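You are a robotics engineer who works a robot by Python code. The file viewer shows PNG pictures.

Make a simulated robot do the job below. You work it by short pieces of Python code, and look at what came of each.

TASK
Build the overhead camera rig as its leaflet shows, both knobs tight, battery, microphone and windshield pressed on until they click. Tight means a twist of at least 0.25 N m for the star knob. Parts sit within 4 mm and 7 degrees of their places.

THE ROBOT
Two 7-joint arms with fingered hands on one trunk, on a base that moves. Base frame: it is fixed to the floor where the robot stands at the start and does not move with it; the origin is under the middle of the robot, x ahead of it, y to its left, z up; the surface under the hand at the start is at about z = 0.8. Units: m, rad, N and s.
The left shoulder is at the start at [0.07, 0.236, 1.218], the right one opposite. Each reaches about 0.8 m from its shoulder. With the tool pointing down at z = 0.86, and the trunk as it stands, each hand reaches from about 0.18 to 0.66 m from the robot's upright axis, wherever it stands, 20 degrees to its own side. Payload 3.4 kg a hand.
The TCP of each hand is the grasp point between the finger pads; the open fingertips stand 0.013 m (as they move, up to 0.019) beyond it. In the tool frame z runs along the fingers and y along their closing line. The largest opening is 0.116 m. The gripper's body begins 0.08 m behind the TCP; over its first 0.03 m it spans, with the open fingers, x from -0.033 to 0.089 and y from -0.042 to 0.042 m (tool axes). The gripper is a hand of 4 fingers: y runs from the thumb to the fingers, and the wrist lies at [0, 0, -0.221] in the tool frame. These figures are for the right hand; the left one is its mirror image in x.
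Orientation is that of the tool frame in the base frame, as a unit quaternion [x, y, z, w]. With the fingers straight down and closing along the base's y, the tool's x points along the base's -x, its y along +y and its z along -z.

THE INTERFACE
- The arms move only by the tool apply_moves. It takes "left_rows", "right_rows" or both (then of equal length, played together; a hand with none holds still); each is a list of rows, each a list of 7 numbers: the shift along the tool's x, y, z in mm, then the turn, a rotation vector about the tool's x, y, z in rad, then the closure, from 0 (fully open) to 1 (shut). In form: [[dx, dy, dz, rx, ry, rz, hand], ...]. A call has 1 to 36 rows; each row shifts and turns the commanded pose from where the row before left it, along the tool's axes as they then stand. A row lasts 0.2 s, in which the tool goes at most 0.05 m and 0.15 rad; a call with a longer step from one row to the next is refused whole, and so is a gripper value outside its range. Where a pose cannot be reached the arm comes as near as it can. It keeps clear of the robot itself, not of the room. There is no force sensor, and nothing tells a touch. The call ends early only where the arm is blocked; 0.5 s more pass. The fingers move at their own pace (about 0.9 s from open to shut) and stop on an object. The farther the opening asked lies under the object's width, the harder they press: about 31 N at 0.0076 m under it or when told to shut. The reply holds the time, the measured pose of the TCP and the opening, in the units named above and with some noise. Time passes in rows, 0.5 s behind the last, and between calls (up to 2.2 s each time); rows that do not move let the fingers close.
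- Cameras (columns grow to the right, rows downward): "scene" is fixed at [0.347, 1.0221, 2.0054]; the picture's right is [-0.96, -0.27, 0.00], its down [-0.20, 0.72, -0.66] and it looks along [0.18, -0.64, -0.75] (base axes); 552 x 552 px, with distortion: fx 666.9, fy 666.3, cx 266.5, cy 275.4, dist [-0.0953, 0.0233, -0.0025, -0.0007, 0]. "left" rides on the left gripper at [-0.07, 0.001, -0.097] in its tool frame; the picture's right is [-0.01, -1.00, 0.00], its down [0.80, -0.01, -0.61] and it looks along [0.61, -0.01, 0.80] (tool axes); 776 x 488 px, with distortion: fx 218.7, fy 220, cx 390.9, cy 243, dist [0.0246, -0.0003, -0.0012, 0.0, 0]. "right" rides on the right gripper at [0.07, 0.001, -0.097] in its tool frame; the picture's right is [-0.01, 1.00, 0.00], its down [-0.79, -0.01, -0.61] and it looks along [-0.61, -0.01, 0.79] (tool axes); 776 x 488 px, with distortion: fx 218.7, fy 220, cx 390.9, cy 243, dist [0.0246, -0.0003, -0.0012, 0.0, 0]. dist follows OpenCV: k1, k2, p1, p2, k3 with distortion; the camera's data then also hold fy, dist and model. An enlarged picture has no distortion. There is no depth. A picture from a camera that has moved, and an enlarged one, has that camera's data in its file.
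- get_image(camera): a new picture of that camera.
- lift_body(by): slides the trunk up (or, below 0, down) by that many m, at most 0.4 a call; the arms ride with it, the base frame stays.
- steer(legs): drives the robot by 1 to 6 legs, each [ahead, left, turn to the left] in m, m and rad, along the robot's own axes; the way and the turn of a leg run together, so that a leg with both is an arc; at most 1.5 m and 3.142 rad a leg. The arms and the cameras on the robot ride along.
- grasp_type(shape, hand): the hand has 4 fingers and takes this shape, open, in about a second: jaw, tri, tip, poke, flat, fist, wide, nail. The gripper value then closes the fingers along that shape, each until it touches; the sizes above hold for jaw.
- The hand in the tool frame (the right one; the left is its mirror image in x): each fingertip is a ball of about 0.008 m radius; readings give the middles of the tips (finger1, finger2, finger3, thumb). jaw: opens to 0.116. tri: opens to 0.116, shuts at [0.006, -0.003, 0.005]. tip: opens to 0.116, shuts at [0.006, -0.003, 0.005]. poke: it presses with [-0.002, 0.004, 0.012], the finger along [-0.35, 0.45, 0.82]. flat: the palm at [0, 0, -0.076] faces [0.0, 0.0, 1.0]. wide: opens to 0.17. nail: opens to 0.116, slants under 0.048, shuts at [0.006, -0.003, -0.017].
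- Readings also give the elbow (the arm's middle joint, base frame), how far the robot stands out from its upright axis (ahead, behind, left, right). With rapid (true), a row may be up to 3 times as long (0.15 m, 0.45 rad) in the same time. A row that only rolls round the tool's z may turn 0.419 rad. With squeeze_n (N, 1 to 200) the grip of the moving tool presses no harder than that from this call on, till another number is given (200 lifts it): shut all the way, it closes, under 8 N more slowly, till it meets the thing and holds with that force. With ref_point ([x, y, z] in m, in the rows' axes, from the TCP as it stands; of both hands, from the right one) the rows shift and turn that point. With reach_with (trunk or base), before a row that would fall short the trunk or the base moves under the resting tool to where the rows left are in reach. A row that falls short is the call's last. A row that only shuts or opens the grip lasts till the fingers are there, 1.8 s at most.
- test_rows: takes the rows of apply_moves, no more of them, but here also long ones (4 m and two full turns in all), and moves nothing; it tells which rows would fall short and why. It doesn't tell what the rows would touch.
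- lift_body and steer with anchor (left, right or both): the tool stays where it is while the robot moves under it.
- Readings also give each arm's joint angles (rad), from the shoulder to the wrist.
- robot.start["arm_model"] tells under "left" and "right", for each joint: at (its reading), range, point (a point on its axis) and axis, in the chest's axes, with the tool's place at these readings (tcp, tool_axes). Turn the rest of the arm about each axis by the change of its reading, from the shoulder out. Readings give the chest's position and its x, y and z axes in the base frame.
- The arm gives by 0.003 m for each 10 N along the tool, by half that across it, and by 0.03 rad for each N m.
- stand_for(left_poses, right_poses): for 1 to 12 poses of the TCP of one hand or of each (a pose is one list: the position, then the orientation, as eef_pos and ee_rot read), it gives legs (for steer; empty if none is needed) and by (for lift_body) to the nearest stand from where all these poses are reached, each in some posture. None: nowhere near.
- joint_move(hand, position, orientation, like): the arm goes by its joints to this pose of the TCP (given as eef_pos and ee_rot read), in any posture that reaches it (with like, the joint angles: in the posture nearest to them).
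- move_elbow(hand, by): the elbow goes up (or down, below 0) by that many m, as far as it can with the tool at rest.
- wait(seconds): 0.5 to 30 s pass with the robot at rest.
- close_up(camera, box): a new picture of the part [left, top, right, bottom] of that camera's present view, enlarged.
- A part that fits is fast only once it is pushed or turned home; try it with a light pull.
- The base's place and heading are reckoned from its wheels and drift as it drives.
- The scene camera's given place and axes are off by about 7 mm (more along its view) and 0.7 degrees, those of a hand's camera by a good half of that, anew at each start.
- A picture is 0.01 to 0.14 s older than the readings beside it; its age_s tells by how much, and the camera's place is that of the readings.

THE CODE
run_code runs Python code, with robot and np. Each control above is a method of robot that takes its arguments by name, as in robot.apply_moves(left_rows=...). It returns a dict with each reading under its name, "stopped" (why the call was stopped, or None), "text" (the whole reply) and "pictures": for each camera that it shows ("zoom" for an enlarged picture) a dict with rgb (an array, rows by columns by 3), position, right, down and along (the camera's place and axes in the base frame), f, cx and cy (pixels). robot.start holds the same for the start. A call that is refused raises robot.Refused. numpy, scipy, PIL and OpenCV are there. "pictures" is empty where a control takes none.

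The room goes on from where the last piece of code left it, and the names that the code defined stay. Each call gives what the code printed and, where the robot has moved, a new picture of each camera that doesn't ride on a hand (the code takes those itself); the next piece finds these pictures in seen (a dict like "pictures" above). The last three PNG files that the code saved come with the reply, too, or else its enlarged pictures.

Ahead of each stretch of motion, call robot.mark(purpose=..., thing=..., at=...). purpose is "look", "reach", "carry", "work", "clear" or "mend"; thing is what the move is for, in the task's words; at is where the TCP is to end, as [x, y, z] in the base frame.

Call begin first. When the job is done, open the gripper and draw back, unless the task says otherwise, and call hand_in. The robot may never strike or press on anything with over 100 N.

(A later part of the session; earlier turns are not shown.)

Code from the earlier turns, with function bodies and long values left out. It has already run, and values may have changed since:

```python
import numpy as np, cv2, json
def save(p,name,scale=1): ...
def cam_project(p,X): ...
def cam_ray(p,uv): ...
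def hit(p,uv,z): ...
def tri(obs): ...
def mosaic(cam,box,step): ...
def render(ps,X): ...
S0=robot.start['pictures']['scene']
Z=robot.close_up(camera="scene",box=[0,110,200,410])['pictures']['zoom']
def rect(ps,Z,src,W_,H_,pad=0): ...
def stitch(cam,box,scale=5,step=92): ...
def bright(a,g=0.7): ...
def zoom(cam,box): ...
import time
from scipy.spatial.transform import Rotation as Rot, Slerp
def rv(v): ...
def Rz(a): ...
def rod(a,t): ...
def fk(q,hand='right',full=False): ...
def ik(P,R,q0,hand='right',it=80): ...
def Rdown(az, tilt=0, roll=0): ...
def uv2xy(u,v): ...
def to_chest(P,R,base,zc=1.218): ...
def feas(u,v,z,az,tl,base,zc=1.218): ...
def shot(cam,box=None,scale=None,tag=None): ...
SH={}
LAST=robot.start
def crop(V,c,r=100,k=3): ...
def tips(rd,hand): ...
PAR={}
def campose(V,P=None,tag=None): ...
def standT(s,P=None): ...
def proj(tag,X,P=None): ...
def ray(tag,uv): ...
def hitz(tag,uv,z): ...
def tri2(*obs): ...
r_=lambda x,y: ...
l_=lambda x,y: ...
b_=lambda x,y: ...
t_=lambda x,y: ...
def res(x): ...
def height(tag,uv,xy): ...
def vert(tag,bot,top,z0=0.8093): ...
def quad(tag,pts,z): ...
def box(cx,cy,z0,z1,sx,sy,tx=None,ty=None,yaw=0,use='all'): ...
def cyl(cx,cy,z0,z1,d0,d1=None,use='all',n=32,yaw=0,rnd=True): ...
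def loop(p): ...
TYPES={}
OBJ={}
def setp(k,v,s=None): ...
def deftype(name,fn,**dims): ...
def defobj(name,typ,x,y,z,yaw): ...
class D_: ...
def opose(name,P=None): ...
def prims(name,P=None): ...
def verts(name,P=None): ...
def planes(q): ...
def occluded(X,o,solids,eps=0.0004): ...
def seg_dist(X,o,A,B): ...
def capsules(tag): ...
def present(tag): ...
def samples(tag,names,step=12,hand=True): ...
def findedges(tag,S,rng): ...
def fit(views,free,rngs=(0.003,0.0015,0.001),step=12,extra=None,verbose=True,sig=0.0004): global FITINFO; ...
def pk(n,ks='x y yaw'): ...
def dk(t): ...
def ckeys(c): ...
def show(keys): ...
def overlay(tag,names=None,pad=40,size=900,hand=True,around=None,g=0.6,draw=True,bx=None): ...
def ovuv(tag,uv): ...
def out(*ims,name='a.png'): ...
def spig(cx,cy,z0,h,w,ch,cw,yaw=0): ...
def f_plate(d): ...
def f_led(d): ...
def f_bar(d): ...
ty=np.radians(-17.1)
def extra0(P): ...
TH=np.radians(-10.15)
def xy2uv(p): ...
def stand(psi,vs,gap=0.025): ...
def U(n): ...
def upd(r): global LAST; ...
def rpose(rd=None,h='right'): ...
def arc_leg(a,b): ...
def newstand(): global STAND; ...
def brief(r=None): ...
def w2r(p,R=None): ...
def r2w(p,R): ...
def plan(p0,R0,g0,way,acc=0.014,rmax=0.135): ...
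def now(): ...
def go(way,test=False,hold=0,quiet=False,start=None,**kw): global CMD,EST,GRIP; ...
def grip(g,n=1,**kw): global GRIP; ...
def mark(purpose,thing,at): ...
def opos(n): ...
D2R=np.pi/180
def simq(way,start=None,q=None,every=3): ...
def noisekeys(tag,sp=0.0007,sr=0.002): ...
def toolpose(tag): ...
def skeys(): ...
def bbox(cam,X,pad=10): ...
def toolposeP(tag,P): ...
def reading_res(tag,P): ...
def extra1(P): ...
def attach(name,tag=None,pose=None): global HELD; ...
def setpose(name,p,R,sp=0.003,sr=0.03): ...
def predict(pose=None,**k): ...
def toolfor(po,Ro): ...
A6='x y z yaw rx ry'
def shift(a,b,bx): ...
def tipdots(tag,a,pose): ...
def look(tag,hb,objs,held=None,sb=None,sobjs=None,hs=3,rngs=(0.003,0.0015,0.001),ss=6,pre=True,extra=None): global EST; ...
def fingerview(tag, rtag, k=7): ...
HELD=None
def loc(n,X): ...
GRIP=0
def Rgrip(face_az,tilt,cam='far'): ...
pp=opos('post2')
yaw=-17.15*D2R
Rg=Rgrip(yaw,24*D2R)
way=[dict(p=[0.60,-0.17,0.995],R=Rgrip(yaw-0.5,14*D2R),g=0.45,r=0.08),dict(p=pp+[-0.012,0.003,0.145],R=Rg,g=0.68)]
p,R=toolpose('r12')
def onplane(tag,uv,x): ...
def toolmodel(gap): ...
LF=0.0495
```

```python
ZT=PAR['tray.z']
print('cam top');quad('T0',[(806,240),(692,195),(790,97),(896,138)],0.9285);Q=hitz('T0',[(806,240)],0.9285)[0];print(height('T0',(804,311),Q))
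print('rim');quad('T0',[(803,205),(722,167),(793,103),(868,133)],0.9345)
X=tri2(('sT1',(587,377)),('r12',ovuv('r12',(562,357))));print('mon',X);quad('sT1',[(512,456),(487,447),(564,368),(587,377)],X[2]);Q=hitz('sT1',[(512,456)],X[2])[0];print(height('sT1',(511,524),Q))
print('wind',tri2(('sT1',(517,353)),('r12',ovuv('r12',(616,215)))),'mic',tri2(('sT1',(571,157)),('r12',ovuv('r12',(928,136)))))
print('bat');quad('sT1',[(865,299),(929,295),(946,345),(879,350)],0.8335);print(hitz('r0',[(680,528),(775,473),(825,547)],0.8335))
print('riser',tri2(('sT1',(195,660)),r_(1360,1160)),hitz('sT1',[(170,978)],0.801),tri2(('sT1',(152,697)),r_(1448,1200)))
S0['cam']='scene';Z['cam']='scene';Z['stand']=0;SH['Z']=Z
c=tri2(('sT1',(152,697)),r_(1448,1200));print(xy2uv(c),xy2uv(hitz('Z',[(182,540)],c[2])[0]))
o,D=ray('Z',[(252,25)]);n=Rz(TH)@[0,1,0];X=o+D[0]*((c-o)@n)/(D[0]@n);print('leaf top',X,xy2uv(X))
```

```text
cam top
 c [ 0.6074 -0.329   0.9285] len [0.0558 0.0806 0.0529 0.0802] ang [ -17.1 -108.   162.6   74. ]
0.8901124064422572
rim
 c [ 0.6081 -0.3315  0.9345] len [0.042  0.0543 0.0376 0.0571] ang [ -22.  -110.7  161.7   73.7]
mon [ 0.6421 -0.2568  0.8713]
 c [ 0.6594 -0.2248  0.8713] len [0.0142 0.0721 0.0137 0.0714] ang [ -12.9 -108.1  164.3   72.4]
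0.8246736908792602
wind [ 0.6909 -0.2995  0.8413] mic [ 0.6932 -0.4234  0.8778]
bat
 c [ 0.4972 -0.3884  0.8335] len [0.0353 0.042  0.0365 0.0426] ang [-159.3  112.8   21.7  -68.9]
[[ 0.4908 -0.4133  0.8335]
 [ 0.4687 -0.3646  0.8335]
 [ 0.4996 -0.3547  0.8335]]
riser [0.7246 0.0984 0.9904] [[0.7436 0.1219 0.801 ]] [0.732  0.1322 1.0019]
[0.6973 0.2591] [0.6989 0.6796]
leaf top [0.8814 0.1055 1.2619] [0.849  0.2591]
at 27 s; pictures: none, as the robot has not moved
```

```python
deftype('Cam',lambda d:[box(0,0,d.z0,d.z1,d.sx,d.sy),loop(box(0,0,d.z1,d.z1+d.rh,d.rx,d.ry)),loop(box(0,0,d.z1,d.z1+d.rh,d.rx+2*d.rw,d.ry+2*d.rw)),cyl(0,0,0,d.z0,d.ld,use='side')],z0=72,z1=119,sx=56,sy=82,rh=6,rx=35,ry=50,rw=3,ld=46)
defobj('cam','Cam',0.6074,-0.329,ZT,ty)
deftype('Mon',lambda d:[box(0,0,0,d.nh,d.nw,d.nw),box(0,0,d.nh,d.H,d.t,d.w)],nh=14,nw=20,H=62,t=14,w=72)
defobj('mon','Mon',0.6594,-0.2248,ZT,ty)
deftype('Wind',lambda d:[cyl(0,0,0,d.h,d.d,use='side bot'),cyl(0,0,d.h,d.H,d.d,d.d2,use='side top')],h=26,H=32,d=28,d2=18)
defobj('wind','Wind',0.6909,-0.2995,ZT,0)
deftype('Mic',lambda d:[cyl(0,0,0,d.h0,d.d0,use='side bot'),cyl(0,0,d.h0,d.h1,d.d1),cyl(0,0,d.h1,d.H,d.d2,use='side top')],h0=10,d0=7,h1=52,d1=16,H=69,d2=15)
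defobj('mic','Mic',0.6932,-0.4234,ZT,0)
deftype('Bat',lambda d:[box(0,0,0,d.h,d.sx,d.sy)],h=24,sx=34,sy=50)
defobj('bat','Bat',0.4955,-0.384,ZT,22*D2R)
deftype('Knob',lambda d:[cyl(0,0,0,d.h0,d.d0),cyl(0,0,d.z0,d.H,d.d,n=6,rnd=False)],h0=3,d0=28,z0=10,H=20,d=36)
defobj('knob1','Knob',0.431,-0.3361,ZT,0);defobj('knob2','Knob',0.3502,-0.3331,ZT,0)
def f_riser(d):
    w=box(0,0,0,0.262,0.2,0.42);V=w['V'];V[:4,0]+=0.102;V[4:,0]=[0.153,0.2,0.2,0.153];V[:,1]+=0.245;V[:,2]+=0.002;w['use']=''
    return [box(0.11,d.w/2,-d.t,0,0.22,d.w),w,box(0.12,0.018,-0.19,-d.t,0.21,0.018,use=''),box(0.12,d.w-0.018,-0.19,-d.t,0.21,0.018,use='')]
deftype('Riser',f_riser,w=490,t=18)
defobj('riser','Riser',0.7246,0.0984,0.992,TH)
src=r'''
def spheres(gap):
    C=[];r=[]
    for a,b,rr in toolmodel(gap):
        a,b=np.array(a,float),np.array(b,float);n=max(2,int(np.linalg.norm(b-a)/0.005));C+=list(a+np.linspace(0,1,n)[:,None]*(b-a));r+=[rr]*n
    return np.array(C),np.array(r)
def sdist(X,q):
    N,d=planes(q);s=X@N.T-d
    if q['n']==4: return np.where(s.max(1)>0,np.linalg.norm(np.maximum(s,0),axis=1),s.max(1))
    a=s[:,:-2].max(1);b=s[:,-2:].max(1);return np.where(np.maximum(a,b)>0,np.hypot(np.maximum(a,0),np.maximum(b,0)),np.maximum(a,b))
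def clear(way,skip=(),start=None,lim=0.02,wide=False):
    p,R=start or now();rows,Ps=plan(p,R,GRIP,way);best={};sol={n:[q for q in prims(n) if q['solid']] for n in OBJ if n not in skip and not(HELD and HELD[0]==n)}
    if HELD:
        Ro,po=opose(HELD[0]);Vh=(verts(HELD[0])-po)@Ro;Vh=np.r_[Vh,(Vh+np.roll(Vh,1,0))/2,(3*Vh+np.roll(Vh,1,0))/4,(Vh+3*np.roll(Vh,1,0))/4]@HELD[2].T+HELD[1]
    for i,r in enumerate(rows):
        C,rad=spheres((1-r[6])*(0.17 if wide else 0.116))
        for k in range(3):
            pp=p+R@np.array(r[:3])/1000*(k+1)/3;RR=R@rv(np.array(r[3:6])*(k+1)/3);X=pp+C@RR.T
            for n,qs in sol.items():
                if np.linalg.norm(opos(n)-pp)>0.7: continue
                d=np.min([sdist(X,q) for q in qs],0)-rad;j=d.argmin()
                if d[j]<best.get(n,(lim,))[0]: best[n]=(d[j],i+1,np.round(C[j]*1000).tolist())
                if HELD:
                    d=min(sdist(pp+Vh@RR.T,q).min() for q in qs)
                    if d<best.get('held-'+n,(lim,))[0]: best['held-'+n]=(d,i+1,'')
        p=p+R@np.array(r[:3])/1000;R=R@rv(r[3:6])
    print('clearance:',len(rows),'rows;',{n:(round(float(b[0])*1000,1),b[1],b[2]) for n,b in best.items()})
def pinch(P,R,x=-0.019): return np.array(P)-R@np.array([x,0,0.005])
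def gof(gap): return 1-gap/0.116
'''
open('lib6.py','w').write(src);exec(src)
SH['s12']['objs']=SH['r12']['objs']=list(OBJ)
fit({'sT1':['cam','mon','wind','mic','bat'],'sT0':['cam','mic'],'r0':['cam','mon','wind','bat'],'r12':['cam','mon','wind','mic'],'s12':['wind','mon']},sum([pk(n) for n in ('cam','mon','bat')],[])+pk('wind','x y')+pk('mic','x y')+sum([dk(t) for t in ('Cam','Mon','Wind','Mic','Bat')],[]),rngs=(0.004,0.002,0.001,0.001))
for t in ('Cam','Mon','Wind','Mic','Bat'): show(dk(t))
for n in ('cam','mon','wind','mic','bat'): show(pk(n))
EST=toolpose('r12');Rg=Rgrip(yaw,24*D2R);pg=pinch(opos('post2')+[0,0,0.058],Rg)
way=[dict(p=pg+[0,0,0.04],R=Rg,g=gof(0.032),r=0.02),dict(p=pg,v=0.015)];clear(way)
out(overlay('sT1',['cam','mon','wind','mic','bat'],size=900,hand=False))
```

```text
fit n 1164 inl 0.81 med 0.26
Cam:z0=72.58(0.51); Cam:z1=121.45(0.25); Cam:sx=55.64(0.19); Cam:sy=79.93(0.32); Cam:rh=5.78(0.15); Cam:rx=36.64(0.24); Cam:ry=52.20(0.33); Cam:rw=0.04(0.16); Cam:ld=48.52(0.76)
Mon:nh=17.27(0.22); Mon:nw=19.66(0.34); Mon:H=63.72(0.11); Mon:t=14.97(0.13); Mon:w=72.96(0.18)
Wind:h=24.41(0.72); Wind:H=33.95(0.13); Wind:d=31.71(0.15); Wind:d2=18.05(0.16)
Mic:h0=13.16(0.23); Mic:d0=5.13(0.50); Mic:h1=54.33(0.22); Mic:d1=17.72(0.14); Mic:H=69.38(0.17); Mic:d2=15.89(0.14)
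Bat:h=23.07(0.48); Bat:sx=33.99(0.28); Bat:sy=50.01(0.46)
cam.x=606.98(0.09); cam.y=-326.90(0.28); cam.yaw=-16.83(0.18)
mon.x=659.24(0.06); mon.y=-223.18(0.09); mon.yaw=-17.01(0.17)
wind.x=689.88(0.08); wind.y=-297.62(0.09); wind.yaw=0.00(0.00)
mic.x=692.32(0.05); mic.y=-422.12(0.15); mic.yaw=0.00(0.00)
bat.x=496.02(0.20); bat.y=-386.21(0.31); bat.yaw=23.93(0.28)
clearance: 6 rows; {'post2': (4.2, 5, [-19.0, 24.0, 5.0]), 'blue1': (1.6, 6, [-19.0, -47.0, -39.0]), 'post1': (5.1, 6, [-19.0, 35.0, -17.0])}
at 27 s; pictures: a.png
```

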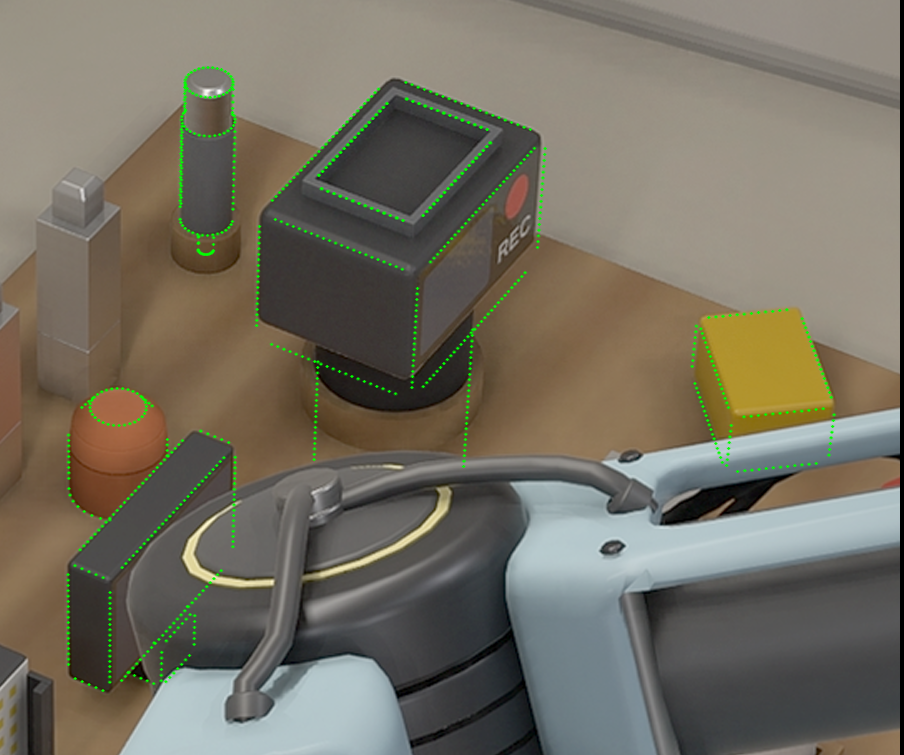

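```python
for x in (0.019,-0.019):
  for tl in (15,20,27):
    Rg=Rgrip(yaw,tl*D2R);pg=pinch(opos('post2')+[0,0,0.061],Rg,x)
    print(x,tl,end=' ');clear([dict(p=pg+[0,0,0.04],R=Rg,g=gof(0.030),r=0.02),dict(p=pg,v=0.015)],lim=0.012)
def lightpeg(s):
    R,p=opose('plate');return p+R@[PAR['Plate:lx'],s*PAR['Plate:ly'],0],PAR['plate.yaw']+s*PAR['Plate:la']*100
def reach(p,R,zc=None):
    pr,Rr=w2r(p,R);C=np.array(LAST['chest axes']).T;c=np.array(LAST['chest position']).copy()
    if zc: c[2]=zc
    w=C.T@(pr+Rr@[0,0,-0.221]-c);return round(float(np.linalg.norm(w-[0.0664,-0.2363,0])),3)
for tl in (15,20,27):
    pl,yl=lightpeg(1);Rg=Rgrip(yl,tl*D2R);print(tl,np.degrees(yl),reach(pinch(pl+[0,0,0.061],Rg,0.019),Rg),end=' ')
    for n in ('post2','post1'): Rg=Rgrip(yaw,tl*D2R);print(reach(pinch(opos(n)+[0,0,0.061],Rg,0.019),Rg),end=' ')
    clear([dict(p=pinch(opos('post1')+[0,0,0.061],Rg,0.019),R=Rg,g=gof(0.03))],start=(pinch(opos('post1')+[0,0,0.15],Rg,0.019),Rg),skip=['post2'],lim=0.012)
```

```text
0.019 15 clearance: 6 rows; {'post2': (3.4, 5, [19.0, -23.0, 5.0]), 'blue1': (3.7, 6, [19.0, -46.0, -39.0]), 'post1': (7.5, 6, [19.0, 32.0, -11.0]), 'wind': (9.3, 6, [-19.0, 23.0, 5.0])}
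0.019 20 clearance: 6 rows; {'post2': (3.4, 5, [19.0, -23.0, 5.0]), 'blue1': (3.8, 6, [19.0, -46.0, -39.0]), 'post1': (7.3, 6, [19.0, 35.0, -17.0]), 'cam': (10.2, 6, [-19.0, 25.0, -77.0]), 'wind': (6.0, 6, [-19.0, 23.0, 5.0])}
0.019 27 clearance: 6 rows; {'cam': (1.0, 6, [-13.0, 22.0, -96.0]), 'post2': (3.4, 5, [19.0, -23.0, 5.0]), 'blue1': (4.1, 6, [19.0, -46.0, -39.0]), 'post1': (6.9, 6, [19.0, 35.0, -17.0]), 'wind': (1.6, 6, [-19.0, 23.0, 5.0])}
-0.019 15 clearance: 6 rows; {'post2': (3.4, 5, [-19.0, 23.0, 5.0]), 'blue1': (3.7, 6, [-19.0, -46.0, -39.0]), 'post1': (7.5, 6, [-19.0, 32.0, -11.0])}
-0.019 20 clearance: 6 rows; {'post2': (3.4, 5, [-19.0, 23.0, 5.0]), 'blue1': (3.8, 6, [-19.0, -46.0, -39.0]), 'post1': (7.3, 6, [-19.0, 35.0, -17.0])}
-0.019 27 clearance: 6 rows; {'post2': (3.4, 5, [-19.0, 23.0, 5.0]), 'blue1': (4.1, 6, [-19.0, -46.0, -39.0]), 'post1': (6.9, 6, [-19.0, 35.0, -17.0])}
15 15.03190772141596 0.581 0.537 0.563 clearance: 5 rows; {'post1': (3.8, 4, [19.0, 23.0, 5.0])}
20 15.03190772141596 0.568 0.523 0.549 clearance: 5 rows; {'post1': (3.8, 4, [19.0, 23.0, 5.0]), 'cam': (7.5, 5, [-19.0, 22.0, -82.0]), 'wind': (10.5, 5, [-19.0, -23.0, 5.0])}
27 15.03190772141596 0.551 0.505 0.532 clearance: 5 rows; {'post1': (3.8, 4, [19.0, 23.0, 5.0]), 'cam': (-3.4, 5, [-13.0, 22.0, -96.0]), 'wind': (6.0, 5, [-19.0, -23.0, 5.0])}
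at 27 s; pictures: none, as the robot has not moved
```

```python
Rg=Rgrip(yaw,20*D2R);P=opos('post2')+[0,0,0.061];pg=pinch(P,Rg,0.019)
mark('reach','light post',pg)
go([dict(p=pg+[0,0,0.04],R=Rg,g=gof(0.031),r=0.02,v=0.025),dict(p=pg,v=0.014)])
look('13',[200,60,590,380],['post2','bar','tray','post1','blue1','mic','mon'],hs=3)
def off(P,x=0.019): p,R=EST;print('pinch offset (tool axes, mm)',np.round(1000*(R.T@(P-p)-[x,0,0.005]),1))
off(P);print(LAST['right_fingertips'])
out(overlay('r13',size=800))
```

```text
6 rows; err mm [ 1.9 -2.2 -0.6] deg [-0.18 -0.12  0.07]
t 28.9 pos [0.7183, -0.2813, 0.8677] q [0.974, -0.145, 0.173, 0.027] w 0.0299 j [1.435, 2.094, -2.101, 1.075, -1.197, 0.696, -1.489] el [0.388, -0.1696, 1.2173] base [0.0376, 0.1678, 0.909] cz 1.2162
{('r13', 'post2'): (151, 0.81), ('r13', 'tray'): (35, 1.0), ('r13', 'post1'): (113, 0.94), ('r13', 'blue1'): (93, 1.0), ('r13', 'mic'): (31, 0.65), ('r13', 'mon'): (80, 1.0)}
noise [ 2.   5.8  1.  -0.2 -0.7 -1.1] tool [ 0.7154 -0.2826  0.8676]
pinch offset (tool axes, mm) [-0.6 -0.5 -0.9]
[[0.0189, 0.023, 0.0046], [-0.0195, 0.0241, 0.005], [-0.0189, -0.0226, 0.0048], [0.0194, -0.0235, 0.0047]]
at 29 s; pictures: scene, a.png
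```

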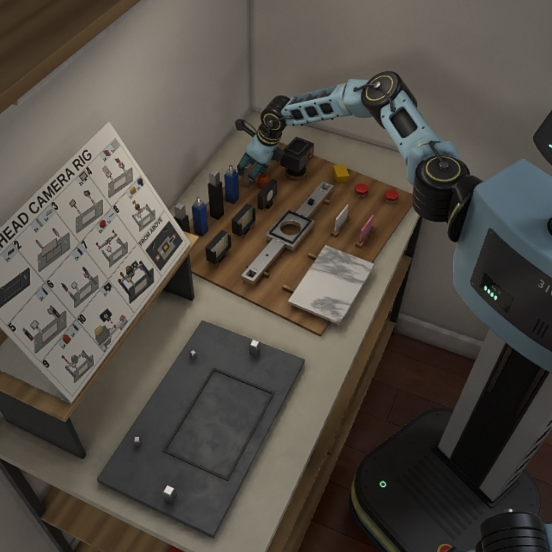

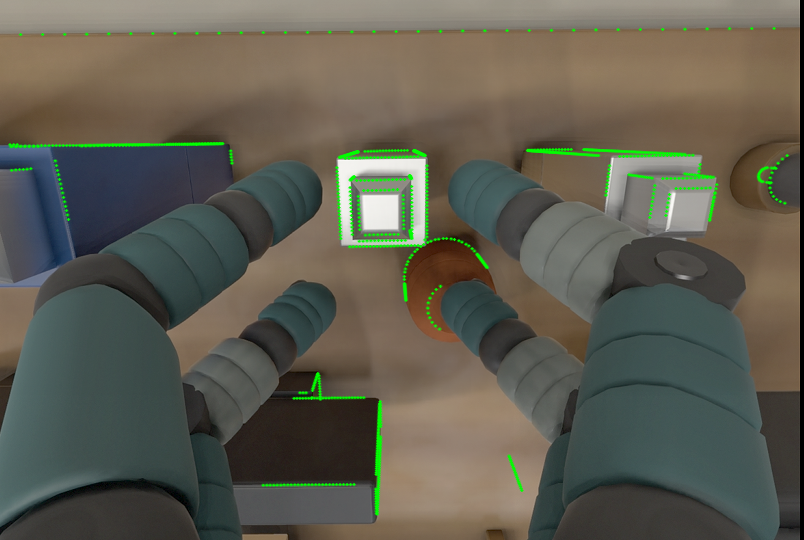

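```python
r=upd(robot.apply_moves(right_rows=[[-0.6,-0.7,-0.6,0,0,0,gof(0.027)],[0,0,0,0,0,0,gof(0.008)]],squeeze_n=25));GRIP=gof(0.008)
print(r['right_gripper_width'],r['right_fingertips'],r['t'])
pe=EST[0]+EST[1]@np.array([-0.6,-0.7,-0.6])/1000;attach('post2',pose=(pe,EST[1]));EST=(pe,EST[1])
pl,yl=lightpeg(1);mark('carry','light post',pinch(pl+[0,0,0.061],Rgrip(yl,20*D2R),0.019))
go([dict(p=pe+[-0.004,0.001,0.06],v=0.02)]);print(LAST['right_fingertips'])
predict()
look('14',[200,60,590,380],['bar','tray','post1','blue1','mon'],'post2',bbox('scene',verts('post2')),hs=3)
out(overlay('r14',size=700),overlay('s14',['post2'],size=500,hand=False,pad=80))
```

```text
0.0153 [[0.0191, 0.015, 0.0045], [-0.0191, 0.0047, 0.0008], [-0.0187, -0.0057, 0.0011], [0.0185, -0.0148, 0.0028]] 30.9
in hand: p [-1.9  0.  62. ] rot [-179.6  -20.1   -0.9]
4 rows; err mm [1.  0.5 0.5] deg [-0.03 -0.09  0.1 ]
t 32.1 pos [0.7135, -0.2774, 0.9285] q [0.974, -0.145, 0.173, 0.027] w 0.0153 j [1.293, 2.21, -1.855, 1.216, -1.276, 0.815, -1.422] el [0.3663, -0.1775, 1.2481] base [0.0376, 0.1678, 0.909] cz 1.2163
[[0.0191, 0.015, 0.0045], [-0.0191, 0.0047, 0.0008], [-0.0187, -0.0057, 0.0011], [0.0185, -0.0148, 0.0028]]
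fit n 524 inl 0.9 med 0.37
post2.x=728.85(0.13); post2.y=-284.45(0.40); post2.z=869.54(0.41); post2.yaw=-16.13(0.58); post2.rx=0.99(0.31); post2.ry=-0.03(0.14)
in hand: p [-1.9 -1.5 61.4] rot [-178.3  -20.2   -1.1]
{('r14', 'bar'): (80, 0.99), ('r14', 'tray'): (52, 1.0), ('r14', 'post1'): (85, 0.86), ('r14', 'blue1'): (131, 0.92), ('r14', 'mon'): (39, 0.97), ('r14', 'post2'): (102, 0.71), ('s14', 'post2'): (35, 0.86)}
noise [ 1.5  4.5  1.1 -1.2 -0.  -0.5] tool [ 0.7102 -0.2799  0.9279]
at 32 s; pictures: scene, a.png
```

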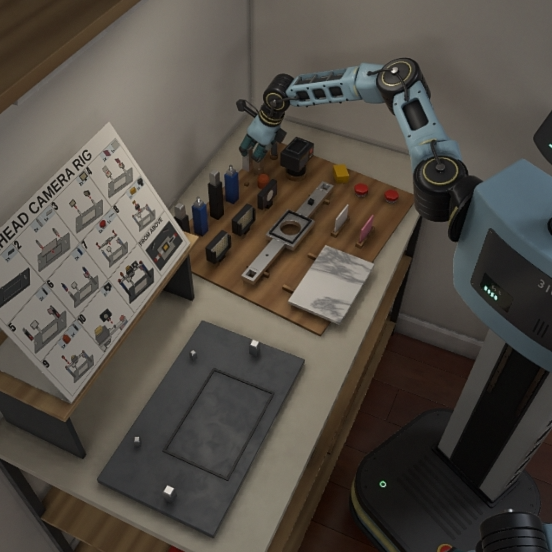

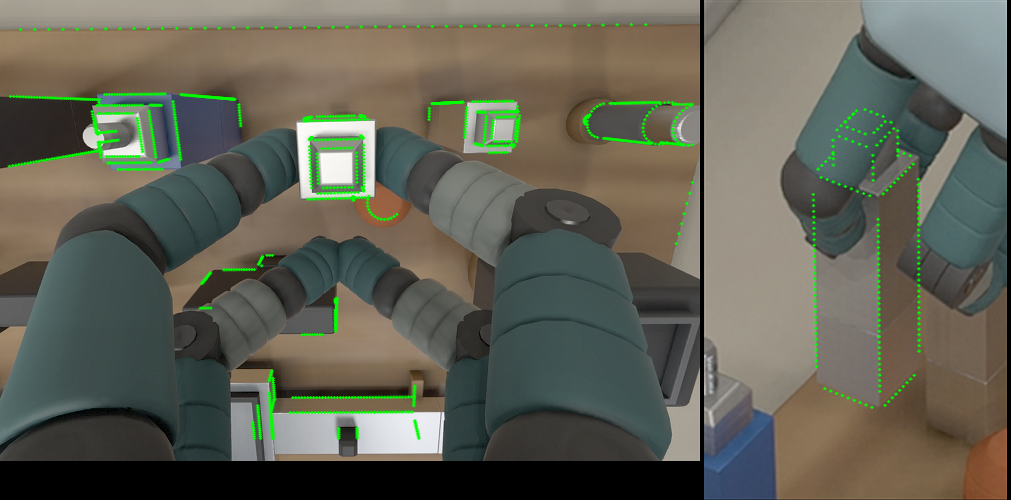

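```python
STAT=['plate','tray','bar','post1','blue1','blue2','black1','black2','led1','led2','gel','dif','mon','mic','wind','bat']
ONTRAY=['post1','blue1','blue2','black1','black2','led1','led2','mon','wind','bat']
for t in SH:
    SH[t]['objs']=STAT+['cam']
tr=[n for n in STAT if n!='plate']
VIEWS={'sT0':tr,'sT1':tr,'sB0':['plate'],'r0':STAT,'l0':['plate','tray','bar','gel','dif'],'r1':['plate'],'r2':['plate','tray','bar'],'s2':['bar'],'r5':['plate','tray','bar'],'r11':['plate','tray','bar'],'r12':tr,'s12':['blue1','post1'],'r13':['tray','post1','blue1','mon','wind'],'r14':tr}
RT=[t for t in VIEWS if t[0]=='r']
def BA(views,objs,types,stands,rngs=(0.002,0.001,0.001),ex=None):
    global RT
    RT=[t for t in views if SH[t]['cam']=='right']
    fr=ckeys('scene')+ckeys('left')+ckeys('right')+sum([pk(n,'x y z yaw') for n in objs],[])+sum([dk(t) for t in types],[])+[f's{s}.{k}' for s in stands for k in ('x','y','th')]+sum([noisekeys(t) for t in views if SH[t]['cam']!='scene'],[])
    fit(views,fr,extra=ex or extra1,rngs=rngs,step=16)
    for c in ('scene','left','right'): show(ckeys(c))
    show([f's{s}.{k}' for s in stands for k in ('x','y','th')]);show(pk('plate','x y z yaw'))
    for t in RT: print(t,np.round([PAR[k]*1000 for k in noisekeys(t)],1),reading_res(t,PAR).round(1))
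t0=time.time()
BA(VIEWS,STAT,[t for t in TYPES if t not in('Tile','Cam','Knob','Riser')],[1]);print(time.time()-t0)
for t in ('Plate','Post','Black','Blue','Bar'): show(dk(t))
```

```text
fit n 6706 inl 0.91 med 0.22
scene.0=-0.38(0.03); scene.1=0.96(0.05); scene.2=0.51(0.06); scene.3=5.15(1.60); scene.4=0.36(0.86); scene.5=4.51(1.89)
left.0=0.14(0.12); left.1=0.20(0.12); left.2=-0.33(0.12); left.3=0.09(1.05); left.4=-4.55(1.02); left.5=-1.37(0.96)
right.0=-0.22(0.04); right.1=0.00(0.05); right.2=-0.15(0.06); right.3=0.75(0.37); right.4=-0.14(0.39); right.5=2.93(0.62)
s1.x=-0.97(0.67); s1.y=-2.78(0.74); s1.th=-0.13(0.08)
plate.x=617.93(0.86); plate.y=409.79(0.91); plate.z=817.27(0.63); plate.yaw=-10.11(0.08)
r0 [ 0.1  2.7 -0.8  0.3 -0.   0.2] [-0.  -0.2 -0.6  0.2 -0.1 -0.2]
r1 [-0.  -0.4  0.7  0.4 -0.3 -0.3] [-0.2  0.8  0.4 -0.9  0.5  0.2]
r2 [ 0.8 -1.2  0.3 -0.4 -0.7  0.1] [ 0.4  0.2  0.9 -0.5  0.4 -0.3]
r5 [ 0.3 -0.4  1.7 -0.1  0.1  0.3] [ 0.6  1.   0.3 -0.  -0.1  0.4]
r11 [ 1.6 -0.2  0.5  0.1 -0.8  0.8] [0.1 0.2 0.3 0.3 0.3 0.5]
r12 [-0.  -1.1 -0.5 -0.6 -0.2  0.1] [-0.2 -0.1 -0.7  1.3 -0.4 -0.2]
r13 [ 0.   2.4  0.4  0.7 -0.7 -0.9] [ 0.1  1.9  0.  -0.6 -0.7 -0.9]
r14 [ 1.1  1.   0.7 -0.2 -0.3 -0.1] [-0.5  0.  -0.4 -1.   0.1 -1. ]
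15.659483909606934
Plate:t=16.68(0.11); Plate:sx=248.69(0.29); Plate:sy=417.95(0.44); Plate:fx=-29.67(0.09); Plate:fsx=131.40(0.19); Plate:fsy=201.66(0.27); Plate:fw=5.01(0.08); Plate:fh=4.56(0.12); Plate:px=-19.99(0.12); Plate:py=179.33(0.23); Plate:ph=35.55(0.28); Plate:pw=17.90(0.15); Plate:pch=2.31(0.34); Plate:pcw=2.18(0.15); Plate:lx=91.95(0.25); Plate:ly=111.66(0.25); Plate:lh=22.87(0.37); Plate:lw=11.78(0.33); Plate:lch=2.98(0.56); Plate:lcw=2.57(0.29); Plate:la=4.37(0.43)
Post:h=69.43(0.27); Post:w=19.68(0.10); Post:ph=14.23(0.29); Post:pw=11.96(0.14); Post:ch=2.71(0.31); Post:cw=1.98(0.13)
Black:h=109.59(0.22); Black:w=25.56(0.07); Black:ph=34.65(0.29); Black:pw=17.98(0.11); Black:ch=2.36(0.32); Black:cw=2.01(0.22)
Blue:h=89.46(0.17); Blue:w=25.53(0.06); Blue:ph=14.00(0.19); Blue:pw=18.08(0.13); Blue:ch=3.41(0.21); Blue:cw=2.38(0.12); Blue:H=116.00(4.00); Blue:sd=2.53(0.29)
Bar:L=392.95(0.49); Bar:cy=107.52(0.18); Bar:cx=79.65(0.14); Bar:w=33.79(0.08); Bar:t=13.70(0.09); Bar:hy=179.59(0.29); Bar:hw=19.70(0.27); Bar:fx=60.03(0.15); Bar:fy=86.80(0.19); Bar:fw=3.93(0.07); Bar:fh=5.92(0.09); Bar:ld=53.01(0.16); Bar:my=109.88(0.22); Bar:md=7.42(0.25); Bar:ny=102.90(0.23); Bar:nh=14.51(0.47); Bar:nw=11.61(0.33)
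at 32 s; pictures: none, as the robot has not moved
```

```python
def refit(tag,objs,held,rngs=(0.002,0.001,0.001),sp=0.002,sr=0.02,extra=None):
    global EST
    fr=noisekeys('r'+tag);predict(toolpose('r'+tag),sp=sp,sr=sr);v={'r'+tag:objs+[held]}
    if 's'+tag in SH: v['s'+tag]=[held]
    fit(v,fr+pk(held,A6),extra=lambda P:np.r_[reading_res('r'+tag,P),extra(P) if extra else []],rngs=rngs);show(pk(held,A6));attach(held,'r'+tag);EST=toolpose('r'+tag)
refit('14',['bar','tray','post1','blue1','mon'],'post2')
pl,yl=lightpeg(1);print(pl,np.degrees(yl))
ph,Rh=toolfor(pl+[0,0,0.031],Rz(yl))
way=[dict(p=[0.65,-0.22,0.975],r=0.06),dict(p=[0.60,0.1,0.97],R=Rgrip(0,20*D2R),r=0.15),dict(p=ph+[-0.03,-0.03,0.03],R=Rh,r=0.04),dict(p=ph,v=0.02)]
clear(way,lim=0.03);clear([dict(p=ph-[0,0,0.031])],start=(ph,Rh),lim=0.03);rows=go(way+[dict(p=ph-[0,0,0.032])],test=True)
```

```text
fit n 535 inl 0.89 med 0.23
post2.x=729.64(0.13); post2.y=-284.70(0.34); post2.z=870.19(0.29); post2.yaw=-16.14(0.51); post2.rx=0.83(0.27); post2.ry=-0.17(0.13)
in hand: p [-2.3 -1.6 61. ] rot [-178.5  -20.3   -1.1]
[0.7281 0.5036 0.8173] 14.89924746162046
clearance: 25 rows; {'cam': (21.6, 2, [-19.0, 26.0, -15.0]), 'held-blue1': (24.2, 3, ''), 'held-plate': (11.8, 25, '')}
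clearance: 3 rows; {'held-plate': (-0.0, 3, ''), 'riser': (29.8, 3, [74.0, 4.0, -100.0])}
26 rows: every row is in reach
right fingertips at the last pose, as now bent (base frame): [[0.73, 0.49, 0.88], [0.692, 0.491, 0.87], [0.69, 0.501, 0.869], [0.723, 0.519, 0.881]]
at 32 s; pictures: scene
```

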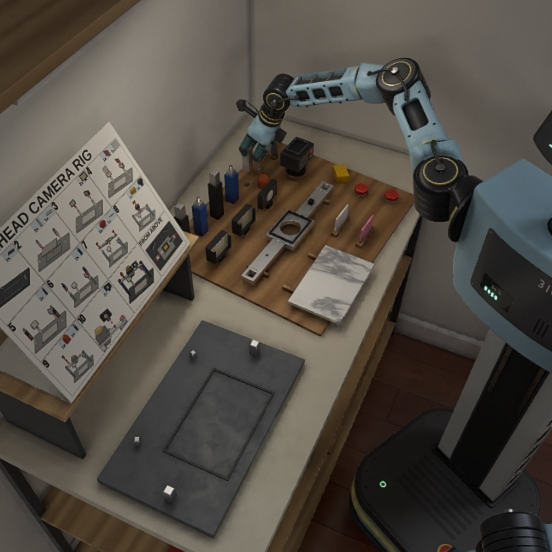

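```python
go(way);print(LAST['right_fingertips']);predict()
look('15',[150,0,630,400],['plate'],'post2',bbox('scene',np.r_[verts('post2'),[pl]],14),hs=3)
def rel(name,po,Ro):
    R,p=opose(name);print(name,'vs place: mm',np.round(1000*(p-po),2),'deg',np.round(np.degrees(Rot.from_matrix(R@Ro.T).as_rotvec()),2))
rel('post2',pl,Rz(yl))
out(overlay('r15',size=900,pad=200),overlay('s15',['post2','plate'],size=700,hand=False,pad=80))
```

```text
25 rows; err mm [-0.3  0.6  2.3] deg [ 0.14 -0.11 -0.02]
t 38.1 pos [0.7097, 0.5021, 0.9086] q [0.977, 0.121, 0.177, -0.013] w 0.0153 j [1.216, 0.429, -1.114, 0.747, -2.307, 1.333, -0.611] el [0.4866, 0.2153, 1.1426] base [0.0376, 0.1678, 0.909] cz 1.2214
[[0.019, 0.0131, 0.0045], [-0.0191, 0.0047, 0.0008], [-0.0187, -0.0057, 0.0011], [0.0185, -0.0148, 0.0028]]
fit n 198 inl 0.9 med 0.25
post2.x=725.23(0.69); post2.y=502.06(0.41); post2.z=849.38(0.54); post2.yaw=14.98(0.75); post2.rx=-1.28(0.36); post2.ry=0.47(0.53)
in hand: p [-3.2 -0.2 61.9] rot [-179.5  -21.    -1.4]
{('r15', 'plate'): (107, 0.96), ('r15', 'post2'): (63, 0.95), ('s15', 'post2'): (28, 0.54)}
noise [-1.5  2.  -0.6 -0.5 -0.2 -0.4] tool [0.7071 0.4986 0.9085]
post2 vs place: mm [-2.82 -1.51 32.12] deg [-1.28  0.47  0.08]
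at 38 s; pictures: scene, a.png
```

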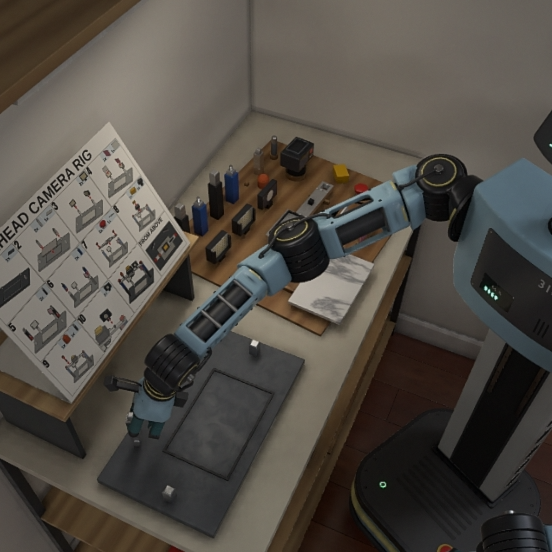

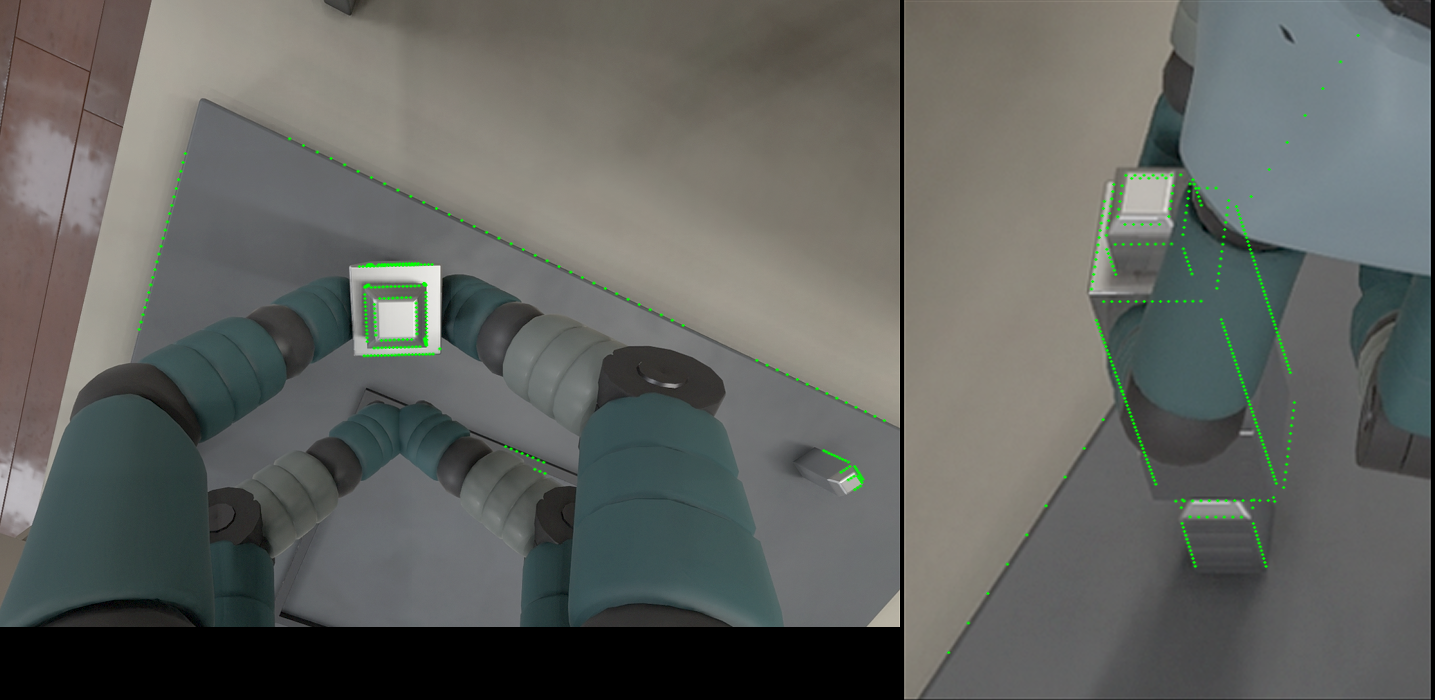

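```python
src=r'''
def capsules(tag):
    V=SH[tag];rd=V.get('rd');out=[]
    if rd is None: return out
    Rs,ts=standT(V['stand'])
    for h in ('left','right'):
        R=Rs@Rot.from_quat(rd[h+'_ee_rot']).as_matrix();p=Rs@np.array(rd[h+'_eef_pos'])+ts;m=1 if h=='right' else -1
        if V['cam']==h=='right': p,R=toolpose(tag)
        T=lambda v:p+R@np.array(v,float);ex=0.0005 if V['cam']==h else 0.002
        for i,tp in enumerate(rd[h+'_fingertips']):
            sg=1 if i<2 else -1;x=[.019,-.019,-.019,.019][i]*m
            B=np.array([0.022,-0.082]);Tt=np.array([tp[1]*sg,tp[2]]);d=np.linalg.norm(Tt-B);u=(Tt-B)/d;hh=np.sqrt(max(LF**2-d*d/4,0));E=(B+Tt)/2+hh*np.array([u[1],-u[0]])
            if Tt[0]<0.04 and V['cam']==h: Tt=Tt+(E-Tt)*0.18+[0.0015,0]
            out+=[(T([x,sg*Tt[0],Tt[1]]),T([x,sg*E[0],E[1]]),0.0085+ex),(T([x,sg*E[0],E[1]]),T([x,sg*B[0],B[1]]),0.011+ex)]
        if V['cam']==h: out+=[(T([0,-.03,-.10]),T([0,.03,-.10]),0.033)]
        else:
            el=Rs@np.array(rd[h+'_elbow'])+ts;sh=Rs@(np.array(rd['chest position'])+np.array(rd['chest axes']).T@[0.066,-0.236*m,0])+ts
            out+=[(T([x,y,-.1]),T([x*.7,y*.5,-.22]),0.024) for x in (-.014,.014) for y in (-.023,0,.023)]+[(T([0,0,-.2]),T([0,0,-.23]),0.048),(T([0,0,-.22]),el,0.05),(el,sh,0.06),(T([.075*m,0,-.105]),T([0,0,-.14]),0.02),(T([-.04*m,0,-.125]),T([-.04*m,0,-.15]),0.015)]
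    return out
def enh(a,clip=3.0):
    l=cv2.cvtColor(a,cv2.COLOR_RGB2LAB);l[...,0]=cv2.createCLAHE(clip,(3,3)).apply(l[...,0]);return cv2.cvtColor(l,cv2.COLOR_LAB2RGB)
'''
open('lib7.py','w').write(src);exec(src)
SH['r15']['objs']=SH['s15']['objs']=['plate','post2']
refit('15',['plate'],'post2');print(FITINFO['blocks']);rel('post2',pl,Rz(yl))
X=np.r_[verts('post2'),[pl]]
out(overlay('r15',['post2'],size=500,pad=40),overlay('s15',['post2','plate'],size=700,around=X,pad=20),enh(overlay('s15',[],size=700,around=X,pad=20)))
```

```text
fit n 392 inl 0.89 med 0.2
post2.x=724.26(0.16); post2.y=502.34(0.30); post2.z=850.21(0.40); post2.yaw=14.50(0.36); post2.rx=-0.96(0.23); post2.ry=1.12(0.13)
in hand: p [-3.7 -0.9 61. ] rot [-179.3  -21.6   -0.9]
{('r15', 'plate'): (206, 0.9), ('r15', 'post2'): (147, 0.96), ('s15', 'post2'): (39, 0.51)}
post2 vs place: mm [-3.79 -1.23 32.94] deg [-0.97  1.11 -0.4 ]
at 38 s; pictures: a.png
```

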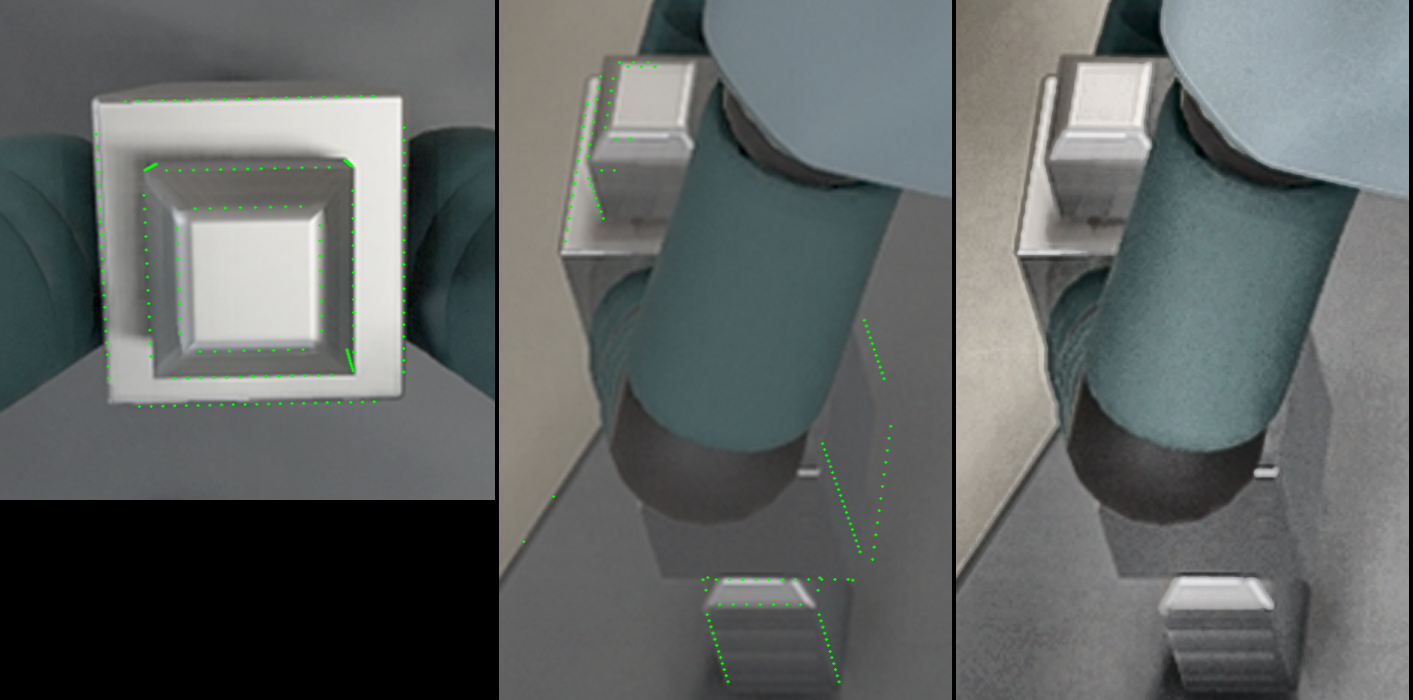

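```python
s1=open('lib1.py').read();i=s1.index('def findedges');j=s1.index('def fit(')
exec(s1[i:j].replace("np.clip((g1-1.5)/6,0,1)","np.clip((g1-0.7)/2.5,0,1)").replace("np.sqrt(g)*pk","np.minimum(g,12)**0.4*(g>0.7)*pk").replace("a=np.arange(-3,4,1.5)","a=np.arange(-4.5,5,1.5)"))
def ptres(pts):
    def f(P):
        r=[]
        for t,uv,n,l,s in pts:
            R,p=opose(n,P);r+=list((proj(t,p+R@np.array(l),P)[0]-uv)/s)
        return np.array(r)
    return f
def PT(t,uv,n,l,s=0.6): return (t,ovuv(t,uv),n,np.array(l)/1000,s)
h=PAR['Post:h']*1000;w=9.85
pts=[PT('s15',(163,576),'post2',(w,w,0)),PT('s15',(62,254),'post2',(w,w,h)),PT('s15',(376,410),'post2',(-w,-w,0),1),PT('s15',(90,76),'post2',(w,-w,h),1)]
HELD=('post2',np.array([-0.0019,-0.0005,0.062]),Rot.from_euler('xyz',[-179.6,-20.1,-0.9],degrees=True).as_matrix())
refit('15',['plate'],'post2',rngs=(0.001,0.001,0.0007),extra=ptres(pts));print(FITINFO['blocks'],ptres(pts)(PAR));rel('post2',pl,Rz(yl))
X=np.r_[verts('post2'),[pl]]
out(overlay('r15',['post2'],size=400,pad=40),overlay('s15',['post2','plate'],size=600,around=X,pad=20,hand=False))
```

```text
fit n 381 inl 0.98 med 0.2
post2.x=725.93(0.13); post2.y=503.01(0.19); post2.z=850.72(0.33); post2.yaw=14.04(0.33); post2.rx=-0.31(0.14); post2.ry=-0.21(0.10)
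in hand: p [-1.9 -1.2 61.4] rot [-179.2  -20.2   -0.4]
{('r15', 'plate'): (198, 0.96), ('r15', 'post2'): (146, 1.0), ('s15', 'post2'): (37, 0.97)} [-0.2081  0.5891 -0.7508  0.5413  0.4492 -0.8212  0.1406  0.7874]
post2 vs place: mm [-2.13 -0.56 33.45] deg [-0.31 -0.22 -0.86]
at 38 s; pictures: a.png
```

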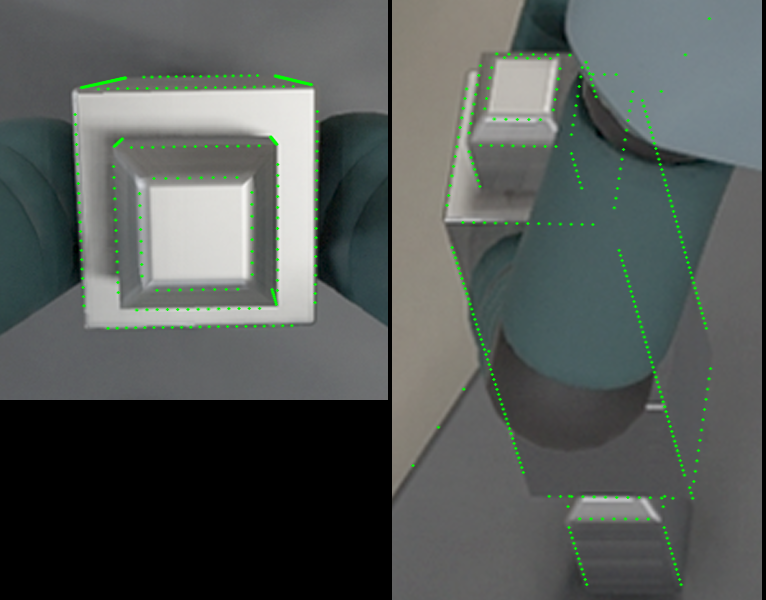

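```python
def at(po,Ro,dz,**k): p,R=toolfor(np.array(po)+[0,0,dz],Ro);return dict(p=p,R=R,**k)
go([at(pl,Rz(yl),0.029,v=0.004,r=0.001),at(pl,Rz(yl),0.012,v=0.005)]);predict()
look('16',[150,0,630,400],['plate'],'post2',bbox('scene',np.r_[verts('post2'),[pl]],14),hs=3,rngs=(0.002,0.001,0.0007))
rel('post2',pl,Rz(yl));X=np.r_[verts('post2'),[pl]]
out(overlay('r16',['post2'],size=400,pad=40),enh(overlay('s16',['post2','plate'],size=600,around=X,pad=20,hand=False)))
```

```text
5 rows; err mm [ 1.9  0.9 -1.3] deg [ 0.15 -0.01  0.19]
t 39.6 pos [0.7116, 0.5021, 0.8862] q [0.976, 0.128, 0.175, -0.018] w 0.0153 j [1.192, 0.412, -1.117, 0.691, -2.3, 1.265, -0.646] el [0.4833, 0.2169, 1.1374] base [0.0376, 0.1679, 0.909] cz 1.2214
fit n 311 inl 0.96 med 0.18
post2.x=728.28(0.15); post2.y=503.49(0.26); post2.z=828.83(0.36); post2.yaw=14.50(0.43); post2.rx=0.74(0.20); post2.ry=0.44(0.12)
in hand: p [-2.1 -2.1 61.1] rot [-178.7  -20.5    0.2]
{('r16', 'plate'): (130, 0.98), ('r16', 'post2'): (145, 0.95), ('s16', 'post2'): (36, 0.97)}
noise [-0.6  1.1  0.6 -0.7 -1.4  0. ] tool [0.7102 0.4972 0.8869]
post2 vs place: mm [ 0.22 -0.09 11.56] deg [ 0.74  0.45 -0.4 ]
at 40 s; pictures: scene, a.png
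```

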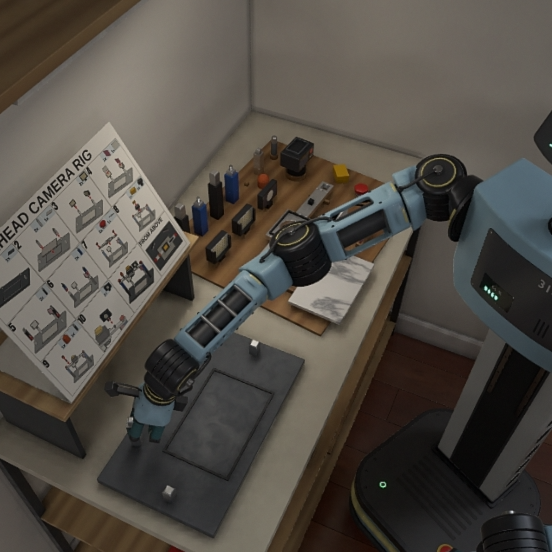

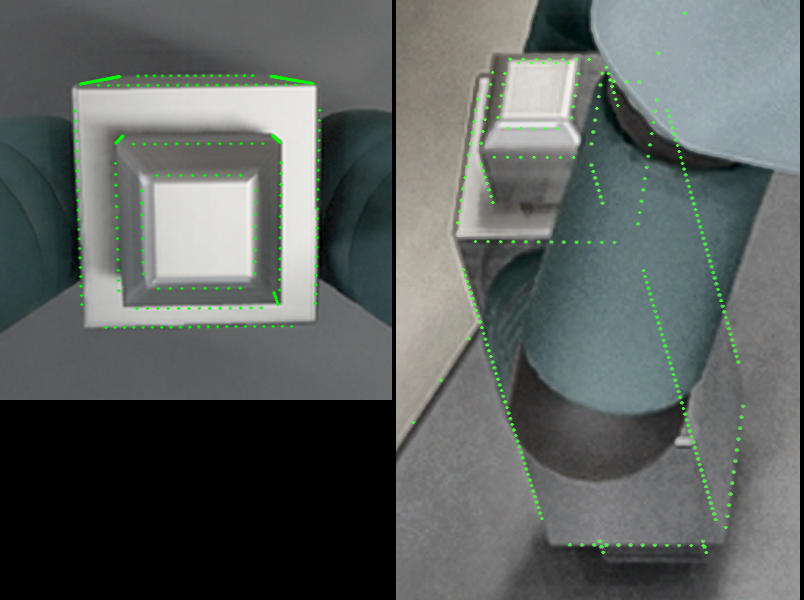

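```python
def release(g,**k):
    global HELD
    r=grip(g,**k);HELD=None;return r
p,R=EST;pe=p+[0,0.0005,-0.0122]
go([dict(p=pe,v=0.005)]);EST=(pe,R)
mark('clear','light post',pe+[0,0,0.05])
release(gof(0.036));setpose('post2',pl,Rz(yl))
Rg=Rgrip(yaw,15*D2R);P=opos('post1')+[0,0,0.061];pg=pinch(P,Rg,0.019)
way=[dict(p=pe+[-0.005,0,0.065],v=0.025,r=0.025),dict(p=[0.61,0.33,0.97],r=0.1),dict(p=[0.60,-0.1,0.985],R=Rgrip(-0.15,17*D2R),r=0.12),dict(p=pg+[0,0.003,0.10],R=Rg,g=gof(0.032),r=0.04),dict(p=pg+[0,0,0.045],v=0.02)]
clear(way,lim=0.02);clear([dict(p=pg)],start=(pg+[0,0,0.045],Rg));rows=go(way+[dict(p=pg)],test=True)
shot('scene',bbox('scene',np.r_[verts('post2'),[pl]],14),6,'s17');out(enh(overlay('s17',['post2'],size=400,around=verts('post2'),pad=20,hand=False)))
```

```text
3 rows; err mm [1.6 0.1 0.1] deg [ 0.02 -0.04  0.  ]
t 40.4 pos [0.7121, 0.5008, 0.8748] q [0.976, 0.128, 0.175, -0.018] w 0.0153 j [1.185, 0.386, -1.122, 0.639, -2.302, 1.234, -0.656] el [0.4783, 0.2236, 1.133] base [0.0376, 0.1678, 0.909] cz 1.2214
w 0.0355 tips [[0.0184, 0.0258, 0.0044], [-0.0191, 0.0246, 0.0041], [-0.0187, -0.0243, 0.0046], [0.0186, -0.0256, 0.0051]] pos [0.712, 0.5006, 0.8744]
clearance: 29 rows; {'post2': (5.0, 1, [19.0, -26.0, 5.0])}
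clearance: 3 rows; {'post1': (5.6, 2, [19.0, 26.0, 5.0]), 'cam': (15.2, 3, [-19.0, 25.0, -77.0]), 'wind': (12.6, 3, [-19.0, -26.0, 5.0])}
30 rows: every row is in reach
right fingertips at the last pose, as now bent (base frame): [[0.712, -0.366, 0.872], [0.678, -0.354, 0.862], [0.692, -0.308, 0.862], [0.727, -0.317, 0.871]]
at 42 s; pictures: scene, a.png
```

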